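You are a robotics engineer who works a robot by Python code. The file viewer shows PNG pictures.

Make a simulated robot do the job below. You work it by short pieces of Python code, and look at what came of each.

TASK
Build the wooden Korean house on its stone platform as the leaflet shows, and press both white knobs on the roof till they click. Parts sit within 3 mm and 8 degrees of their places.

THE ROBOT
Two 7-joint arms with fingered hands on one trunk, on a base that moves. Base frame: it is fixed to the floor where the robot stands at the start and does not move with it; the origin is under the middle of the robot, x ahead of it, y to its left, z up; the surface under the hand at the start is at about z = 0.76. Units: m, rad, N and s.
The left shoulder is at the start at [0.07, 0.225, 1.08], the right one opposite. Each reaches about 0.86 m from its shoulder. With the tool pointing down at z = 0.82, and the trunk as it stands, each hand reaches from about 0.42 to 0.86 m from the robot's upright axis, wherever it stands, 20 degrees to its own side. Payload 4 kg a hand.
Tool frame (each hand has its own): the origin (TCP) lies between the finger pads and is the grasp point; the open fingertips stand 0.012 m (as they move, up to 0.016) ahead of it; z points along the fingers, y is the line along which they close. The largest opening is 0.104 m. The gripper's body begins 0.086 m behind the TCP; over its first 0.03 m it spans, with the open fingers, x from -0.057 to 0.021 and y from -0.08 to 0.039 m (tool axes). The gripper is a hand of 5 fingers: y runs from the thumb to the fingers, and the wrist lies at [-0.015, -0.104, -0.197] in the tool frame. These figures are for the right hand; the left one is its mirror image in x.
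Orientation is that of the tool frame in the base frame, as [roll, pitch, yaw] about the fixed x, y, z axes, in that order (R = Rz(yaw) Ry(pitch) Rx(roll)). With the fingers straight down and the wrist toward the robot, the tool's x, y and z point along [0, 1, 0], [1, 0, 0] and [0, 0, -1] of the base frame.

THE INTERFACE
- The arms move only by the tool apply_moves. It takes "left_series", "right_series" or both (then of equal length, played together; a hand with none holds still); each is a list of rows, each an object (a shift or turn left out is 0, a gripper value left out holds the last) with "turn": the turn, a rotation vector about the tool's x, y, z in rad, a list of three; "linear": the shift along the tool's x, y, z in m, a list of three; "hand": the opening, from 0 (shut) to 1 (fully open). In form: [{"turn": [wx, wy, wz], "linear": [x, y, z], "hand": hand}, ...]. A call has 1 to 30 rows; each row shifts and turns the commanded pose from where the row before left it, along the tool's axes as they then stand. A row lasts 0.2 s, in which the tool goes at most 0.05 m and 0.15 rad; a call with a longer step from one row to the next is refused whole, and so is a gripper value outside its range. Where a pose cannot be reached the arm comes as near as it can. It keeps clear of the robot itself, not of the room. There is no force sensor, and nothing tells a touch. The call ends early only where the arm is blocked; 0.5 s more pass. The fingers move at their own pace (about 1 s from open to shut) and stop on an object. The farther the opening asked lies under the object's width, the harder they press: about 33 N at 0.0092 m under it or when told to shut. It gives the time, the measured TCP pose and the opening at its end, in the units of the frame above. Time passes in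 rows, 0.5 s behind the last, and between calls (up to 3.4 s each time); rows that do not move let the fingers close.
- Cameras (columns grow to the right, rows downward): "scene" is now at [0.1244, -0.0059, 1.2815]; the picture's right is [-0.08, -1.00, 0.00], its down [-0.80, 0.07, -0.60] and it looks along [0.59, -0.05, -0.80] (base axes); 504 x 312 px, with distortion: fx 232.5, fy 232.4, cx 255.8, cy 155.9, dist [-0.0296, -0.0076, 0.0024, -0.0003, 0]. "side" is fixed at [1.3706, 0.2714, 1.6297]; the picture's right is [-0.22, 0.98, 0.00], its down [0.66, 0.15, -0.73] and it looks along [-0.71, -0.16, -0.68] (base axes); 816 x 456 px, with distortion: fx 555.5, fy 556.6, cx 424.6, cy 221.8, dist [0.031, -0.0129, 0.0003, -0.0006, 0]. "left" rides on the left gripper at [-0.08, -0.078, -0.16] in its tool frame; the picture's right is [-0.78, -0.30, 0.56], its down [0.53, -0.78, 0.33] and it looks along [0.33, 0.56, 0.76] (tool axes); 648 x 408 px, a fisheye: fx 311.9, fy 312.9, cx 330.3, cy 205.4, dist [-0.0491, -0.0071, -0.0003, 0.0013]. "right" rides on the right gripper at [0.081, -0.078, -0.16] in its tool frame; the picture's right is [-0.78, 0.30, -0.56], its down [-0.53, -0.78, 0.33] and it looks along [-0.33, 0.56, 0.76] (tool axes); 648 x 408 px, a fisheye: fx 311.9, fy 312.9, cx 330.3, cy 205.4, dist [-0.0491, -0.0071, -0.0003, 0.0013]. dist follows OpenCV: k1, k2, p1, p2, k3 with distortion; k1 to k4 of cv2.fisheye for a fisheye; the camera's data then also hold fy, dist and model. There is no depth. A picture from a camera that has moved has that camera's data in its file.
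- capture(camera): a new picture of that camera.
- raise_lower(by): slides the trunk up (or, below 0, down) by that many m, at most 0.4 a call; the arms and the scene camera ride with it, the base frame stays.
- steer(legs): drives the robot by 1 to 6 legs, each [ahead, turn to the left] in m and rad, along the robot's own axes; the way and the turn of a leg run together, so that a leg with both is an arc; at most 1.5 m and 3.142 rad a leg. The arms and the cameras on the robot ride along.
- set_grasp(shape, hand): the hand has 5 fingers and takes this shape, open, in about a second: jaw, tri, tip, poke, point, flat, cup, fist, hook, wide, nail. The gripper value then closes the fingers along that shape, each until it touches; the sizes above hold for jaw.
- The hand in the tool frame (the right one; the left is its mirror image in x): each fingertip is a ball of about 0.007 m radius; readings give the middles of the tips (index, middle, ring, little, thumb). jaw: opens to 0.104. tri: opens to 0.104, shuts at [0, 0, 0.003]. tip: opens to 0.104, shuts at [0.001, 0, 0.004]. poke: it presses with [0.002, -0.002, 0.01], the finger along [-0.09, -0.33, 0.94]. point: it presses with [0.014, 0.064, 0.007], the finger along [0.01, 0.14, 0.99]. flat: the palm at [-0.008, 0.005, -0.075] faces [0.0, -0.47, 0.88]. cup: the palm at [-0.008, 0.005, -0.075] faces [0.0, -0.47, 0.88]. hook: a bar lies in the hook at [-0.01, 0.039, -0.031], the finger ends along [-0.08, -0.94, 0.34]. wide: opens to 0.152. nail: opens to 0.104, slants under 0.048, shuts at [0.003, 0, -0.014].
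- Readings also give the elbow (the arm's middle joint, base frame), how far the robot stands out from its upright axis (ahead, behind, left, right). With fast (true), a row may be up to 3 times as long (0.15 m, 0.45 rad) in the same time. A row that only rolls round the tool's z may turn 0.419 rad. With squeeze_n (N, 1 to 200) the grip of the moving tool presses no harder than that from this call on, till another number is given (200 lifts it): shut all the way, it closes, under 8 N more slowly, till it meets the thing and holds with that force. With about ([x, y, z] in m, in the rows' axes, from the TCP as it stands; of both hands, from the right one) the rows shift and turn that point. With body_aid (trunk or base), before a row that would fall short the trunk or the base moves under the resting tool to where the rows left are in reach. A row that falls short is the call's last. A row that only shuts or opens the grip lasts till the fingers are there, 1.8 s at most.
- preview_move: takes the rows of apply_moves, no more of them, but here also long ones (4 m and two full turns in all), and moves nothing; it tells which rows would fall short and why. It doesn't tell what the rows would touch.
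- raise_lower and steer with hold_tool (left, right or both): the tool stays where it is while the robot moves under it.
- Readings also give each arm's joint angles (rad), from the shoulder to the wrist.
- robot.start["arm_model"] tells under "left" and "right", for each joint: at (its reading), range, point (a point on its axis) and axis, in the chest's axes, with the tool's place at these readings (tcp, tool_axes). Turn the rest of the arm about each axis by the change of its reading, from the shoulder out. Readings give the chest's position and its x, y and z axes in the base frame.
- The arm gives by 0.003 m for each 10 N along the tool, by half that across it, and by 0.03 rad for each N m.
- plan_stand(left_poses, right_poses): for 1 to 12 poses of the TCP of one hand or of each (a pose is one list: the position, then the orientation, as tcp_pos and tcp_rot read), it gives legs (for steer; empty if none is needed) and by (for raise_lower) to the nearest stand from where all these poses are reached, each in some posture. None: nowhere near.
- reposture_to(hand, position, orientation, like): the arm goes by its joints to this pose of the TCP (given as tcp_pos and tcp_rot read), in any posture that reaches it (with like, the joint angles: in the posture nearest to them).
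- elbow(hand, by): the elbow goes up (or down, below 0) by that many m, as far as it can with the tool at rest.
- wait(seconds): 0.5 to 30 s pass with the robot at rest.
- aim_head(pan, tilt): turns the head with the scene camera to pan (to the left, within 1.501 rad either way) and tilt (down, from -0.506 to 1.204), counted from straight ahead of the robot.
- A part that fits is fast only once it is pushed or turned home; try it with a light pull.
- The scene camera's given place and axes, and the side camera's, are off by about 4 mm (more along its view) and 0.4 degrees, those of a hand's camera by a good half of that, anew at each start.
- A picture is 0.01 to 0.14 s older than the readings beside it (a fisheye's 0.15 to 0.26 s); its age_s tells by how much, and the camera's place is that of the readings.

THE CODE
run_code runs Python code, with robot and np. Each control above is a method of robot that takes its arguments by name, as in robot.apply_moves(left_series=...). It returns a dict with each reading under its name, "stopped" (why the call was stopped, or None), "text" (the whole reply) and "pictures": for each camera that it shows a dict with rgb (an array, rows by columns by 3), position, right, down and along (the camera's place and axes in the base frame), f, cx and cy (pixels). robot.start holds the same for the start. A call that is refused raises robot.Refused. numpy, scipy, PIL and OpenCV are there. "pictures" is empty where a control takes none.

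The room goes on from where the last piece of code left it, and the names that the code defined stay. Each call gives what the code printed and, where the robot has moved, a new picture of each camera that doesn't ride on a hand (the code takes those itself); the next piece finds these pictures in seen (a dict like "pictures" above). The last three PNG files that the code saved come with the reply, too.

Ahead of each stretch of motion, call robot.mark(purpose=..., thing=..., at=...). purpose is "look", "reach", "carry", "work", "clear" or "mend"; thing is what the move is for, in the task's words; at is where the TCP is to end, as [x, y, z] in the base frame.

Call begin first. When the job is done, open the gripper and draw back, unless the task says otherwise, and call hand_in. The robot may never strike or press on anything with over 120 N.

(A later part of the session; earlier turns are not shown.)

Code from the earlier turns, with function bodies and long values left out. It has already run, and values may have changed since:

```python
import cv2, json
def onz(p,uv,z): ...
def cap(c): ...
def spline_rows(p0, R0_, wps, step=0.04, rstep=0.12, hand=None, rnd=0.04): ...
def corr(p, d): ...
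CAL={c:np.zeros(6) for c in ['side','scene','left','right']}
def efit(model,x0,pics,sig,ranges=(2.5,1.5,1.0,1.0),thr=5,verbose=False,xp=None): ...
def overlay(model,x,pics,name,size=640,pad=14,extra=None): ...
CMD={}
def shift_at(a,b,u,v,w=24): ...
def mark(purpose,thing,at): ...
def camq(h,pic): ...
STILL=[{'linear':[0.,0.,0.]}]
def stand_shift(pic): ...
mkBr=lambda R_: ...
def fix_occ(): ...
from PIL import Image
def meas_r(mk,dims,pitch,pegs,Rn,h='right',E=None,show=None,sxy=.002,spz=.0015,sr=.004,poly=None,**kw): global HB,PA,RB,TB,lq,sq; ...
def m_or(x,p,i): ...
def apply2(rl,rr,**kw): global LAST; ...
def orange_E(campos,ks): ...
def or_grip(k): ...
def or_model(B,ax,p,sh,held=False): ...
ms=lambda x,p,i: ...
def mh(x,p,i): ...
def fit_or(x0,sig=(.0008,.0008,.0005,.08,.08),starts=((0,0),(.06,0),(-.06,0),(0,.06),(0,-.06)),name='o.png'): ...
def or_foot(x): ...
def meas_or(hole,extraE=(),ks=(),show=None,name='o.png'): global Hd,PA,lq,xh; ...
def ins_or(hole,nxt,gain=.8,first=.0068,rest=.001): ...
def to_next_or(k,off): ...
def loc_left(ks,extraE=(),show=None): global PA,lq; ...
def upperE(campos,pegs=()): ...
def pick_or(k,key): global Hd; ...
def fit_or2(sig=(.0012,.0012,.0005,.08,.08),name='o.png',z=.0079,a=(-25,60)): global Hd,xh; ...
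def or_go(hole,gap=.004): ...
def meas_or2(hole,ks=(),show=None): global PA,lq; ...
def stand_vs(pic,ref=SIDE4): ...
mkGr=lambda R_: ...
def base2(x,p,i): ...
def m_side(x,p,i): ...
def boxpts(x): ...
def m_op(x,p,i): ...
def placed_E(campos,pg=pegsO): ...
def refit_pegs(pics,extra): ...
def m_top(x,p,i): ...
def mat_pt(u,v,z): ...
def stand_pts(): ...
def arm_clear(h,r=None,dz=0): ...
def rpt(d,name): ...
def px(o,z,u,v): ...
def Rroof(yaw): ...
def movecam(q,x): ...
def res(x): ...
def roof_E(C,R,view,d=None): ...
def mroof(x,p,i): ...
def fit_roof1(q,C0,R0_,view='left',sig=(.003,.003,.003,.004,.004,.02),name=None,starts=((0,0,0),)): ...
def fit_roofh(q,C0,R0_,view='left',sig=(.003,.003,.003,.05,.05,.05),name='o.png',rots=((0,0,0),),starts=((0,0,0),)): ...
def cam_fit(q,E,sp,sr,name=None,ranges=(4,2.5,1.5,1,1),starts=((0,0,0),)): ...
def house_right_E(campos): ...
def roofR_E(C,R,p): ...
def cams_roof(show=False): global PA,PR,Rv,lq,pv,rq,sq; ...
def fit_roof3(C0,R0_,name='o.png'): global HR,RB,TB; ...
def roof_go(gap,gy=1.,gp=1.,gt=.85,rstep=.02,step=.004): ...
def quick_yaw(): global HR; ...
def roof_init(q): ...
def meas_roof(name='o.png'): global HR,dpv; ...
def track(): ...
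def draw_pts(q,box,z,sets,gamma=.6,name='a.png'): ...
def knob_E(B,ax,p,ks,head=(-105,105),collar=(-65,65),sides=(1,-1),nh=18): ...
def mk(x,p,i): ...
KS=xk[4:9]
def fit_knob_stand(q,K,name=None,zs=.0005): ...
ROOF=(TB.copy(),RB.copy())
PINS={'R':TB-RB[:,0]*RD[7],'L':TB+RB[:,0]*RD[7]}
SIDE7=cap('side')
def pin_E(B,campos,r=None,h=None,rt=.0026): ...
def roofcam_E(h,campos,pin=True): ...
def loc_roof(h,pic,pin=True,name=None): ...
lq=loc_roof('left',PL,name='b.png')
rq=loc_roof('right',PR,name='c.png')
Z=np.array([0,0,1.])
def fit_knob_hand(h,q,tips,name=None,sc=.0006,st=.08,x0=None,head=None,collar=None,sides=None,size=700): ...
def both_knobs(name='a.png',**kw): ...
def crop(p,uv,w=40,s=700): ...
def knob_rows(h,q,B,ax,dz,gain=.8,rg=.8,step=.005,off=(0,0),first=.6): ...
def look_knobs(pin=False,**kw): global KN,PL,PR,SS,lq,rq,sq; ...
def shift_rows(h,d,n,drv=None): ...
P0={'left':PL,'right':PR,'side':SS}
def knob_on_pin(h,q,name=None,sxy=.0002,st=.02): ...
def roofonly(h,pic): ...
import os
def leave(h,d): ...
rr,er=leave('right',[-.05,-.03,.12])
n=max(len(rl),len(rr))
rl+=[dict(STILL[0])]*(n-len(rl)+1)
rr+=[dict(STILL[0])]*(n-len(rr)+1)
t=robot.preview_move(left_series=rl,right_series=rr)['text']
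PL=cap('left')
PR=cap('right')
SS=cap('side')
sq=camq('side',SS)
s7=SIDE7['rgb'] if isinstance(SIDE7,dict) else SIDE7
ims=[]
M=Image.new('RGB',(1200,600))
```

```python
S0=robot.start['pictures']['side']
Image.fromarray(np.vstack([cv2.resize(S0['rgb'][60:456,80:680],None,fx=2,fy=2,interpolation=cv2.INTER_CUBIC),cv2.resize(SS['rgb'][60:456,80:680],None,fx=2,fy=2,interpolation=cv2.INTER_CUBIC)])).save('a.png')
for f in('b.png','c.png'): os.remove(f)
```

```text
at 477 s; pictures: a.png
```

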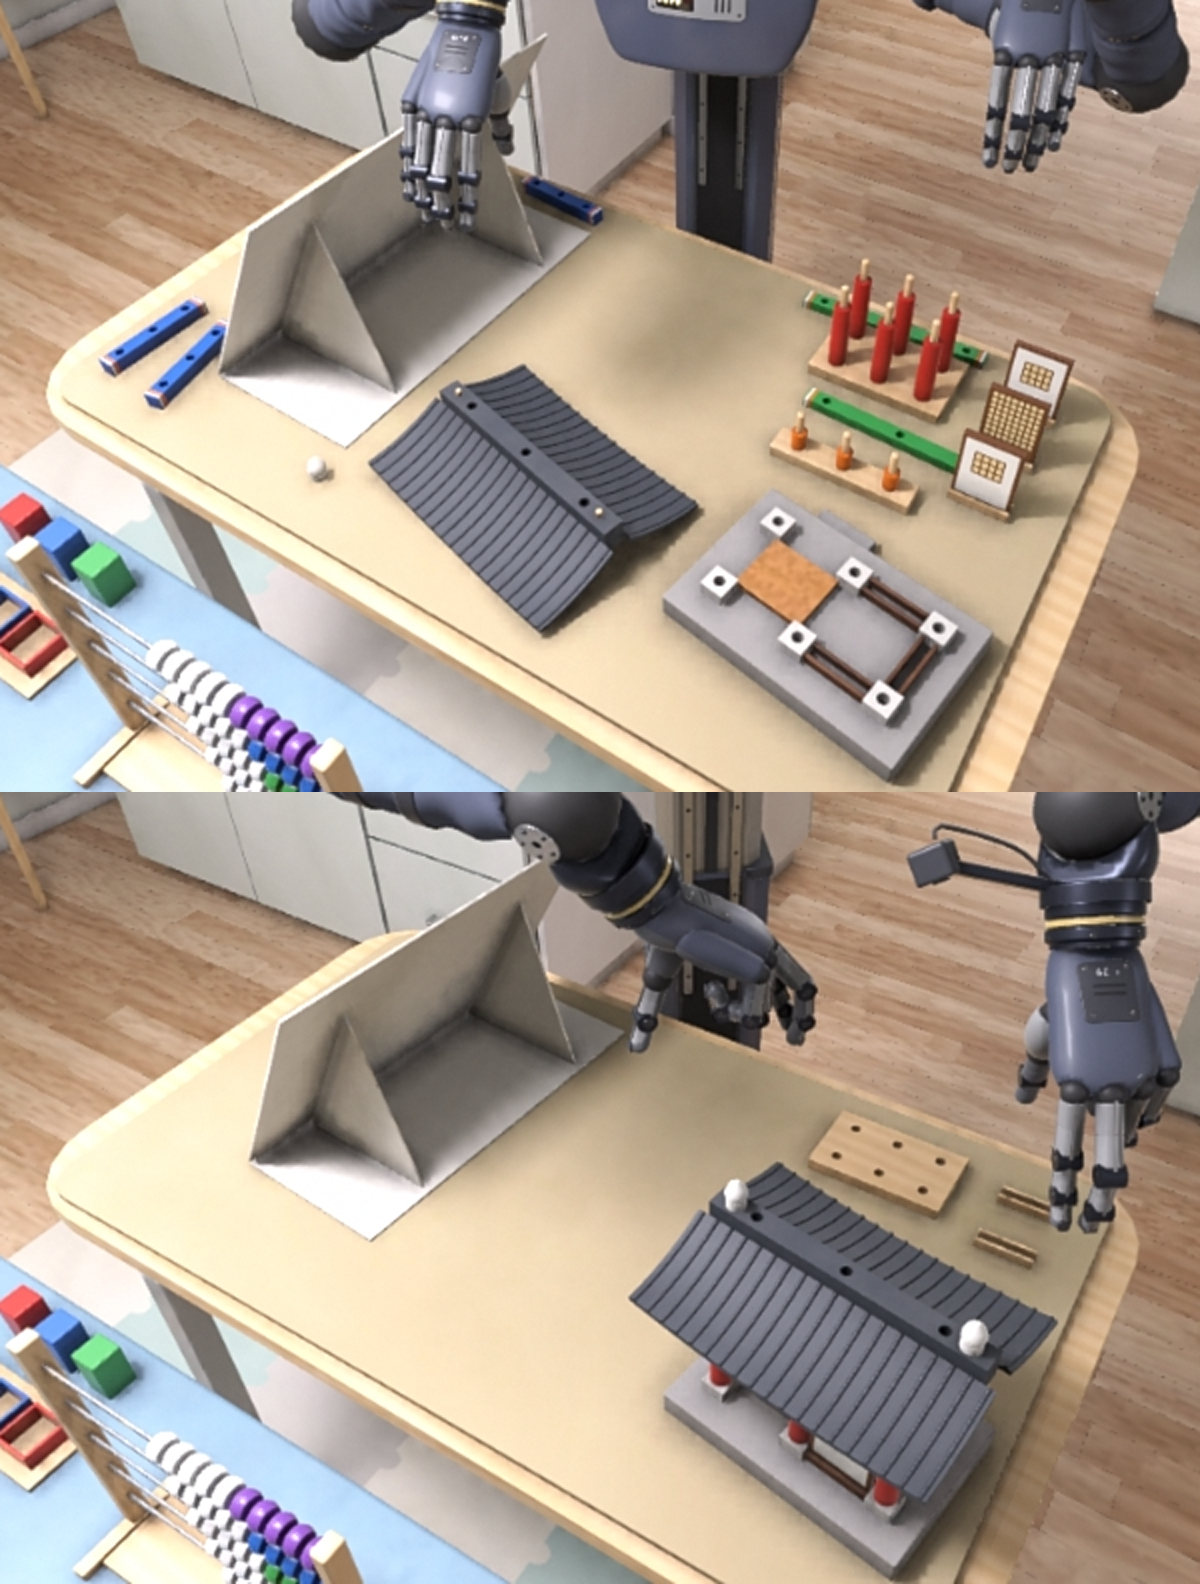

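```python
q=corr(S0,CAL['side'])
f=lambda x,y: np.array([x/2+80-.25,y/2+60-.25])
for a,b in(((346,446),(371,1239-792)),((221,372),(251,1160-792)),((590,231),(624,1030-792)),((393,391),(420,1185-792)),((542,262),(574,1060-792))):
    d=(onz(q,f(*b),.768)-onz(q,f(*a),.768)).ravel()[:2]*1000;print(d.round(0),np.linalg.norm(d).round(0))
stand_shift(SS)
```

```text
[-4. 25.] 26.0
[-13.  29.] 31.0
[ 4. 46.] 46.0
[-4. 29.] 30.0
[ 2. 41.] 42.0
stand from start (mm) {'far base': None, 'far foot': [-12.0, 29.0], 'near top': None}
at 477 s; pictures: none, as the robot has not moved
```

Request:
hand_in()

```text
Handed in.
```

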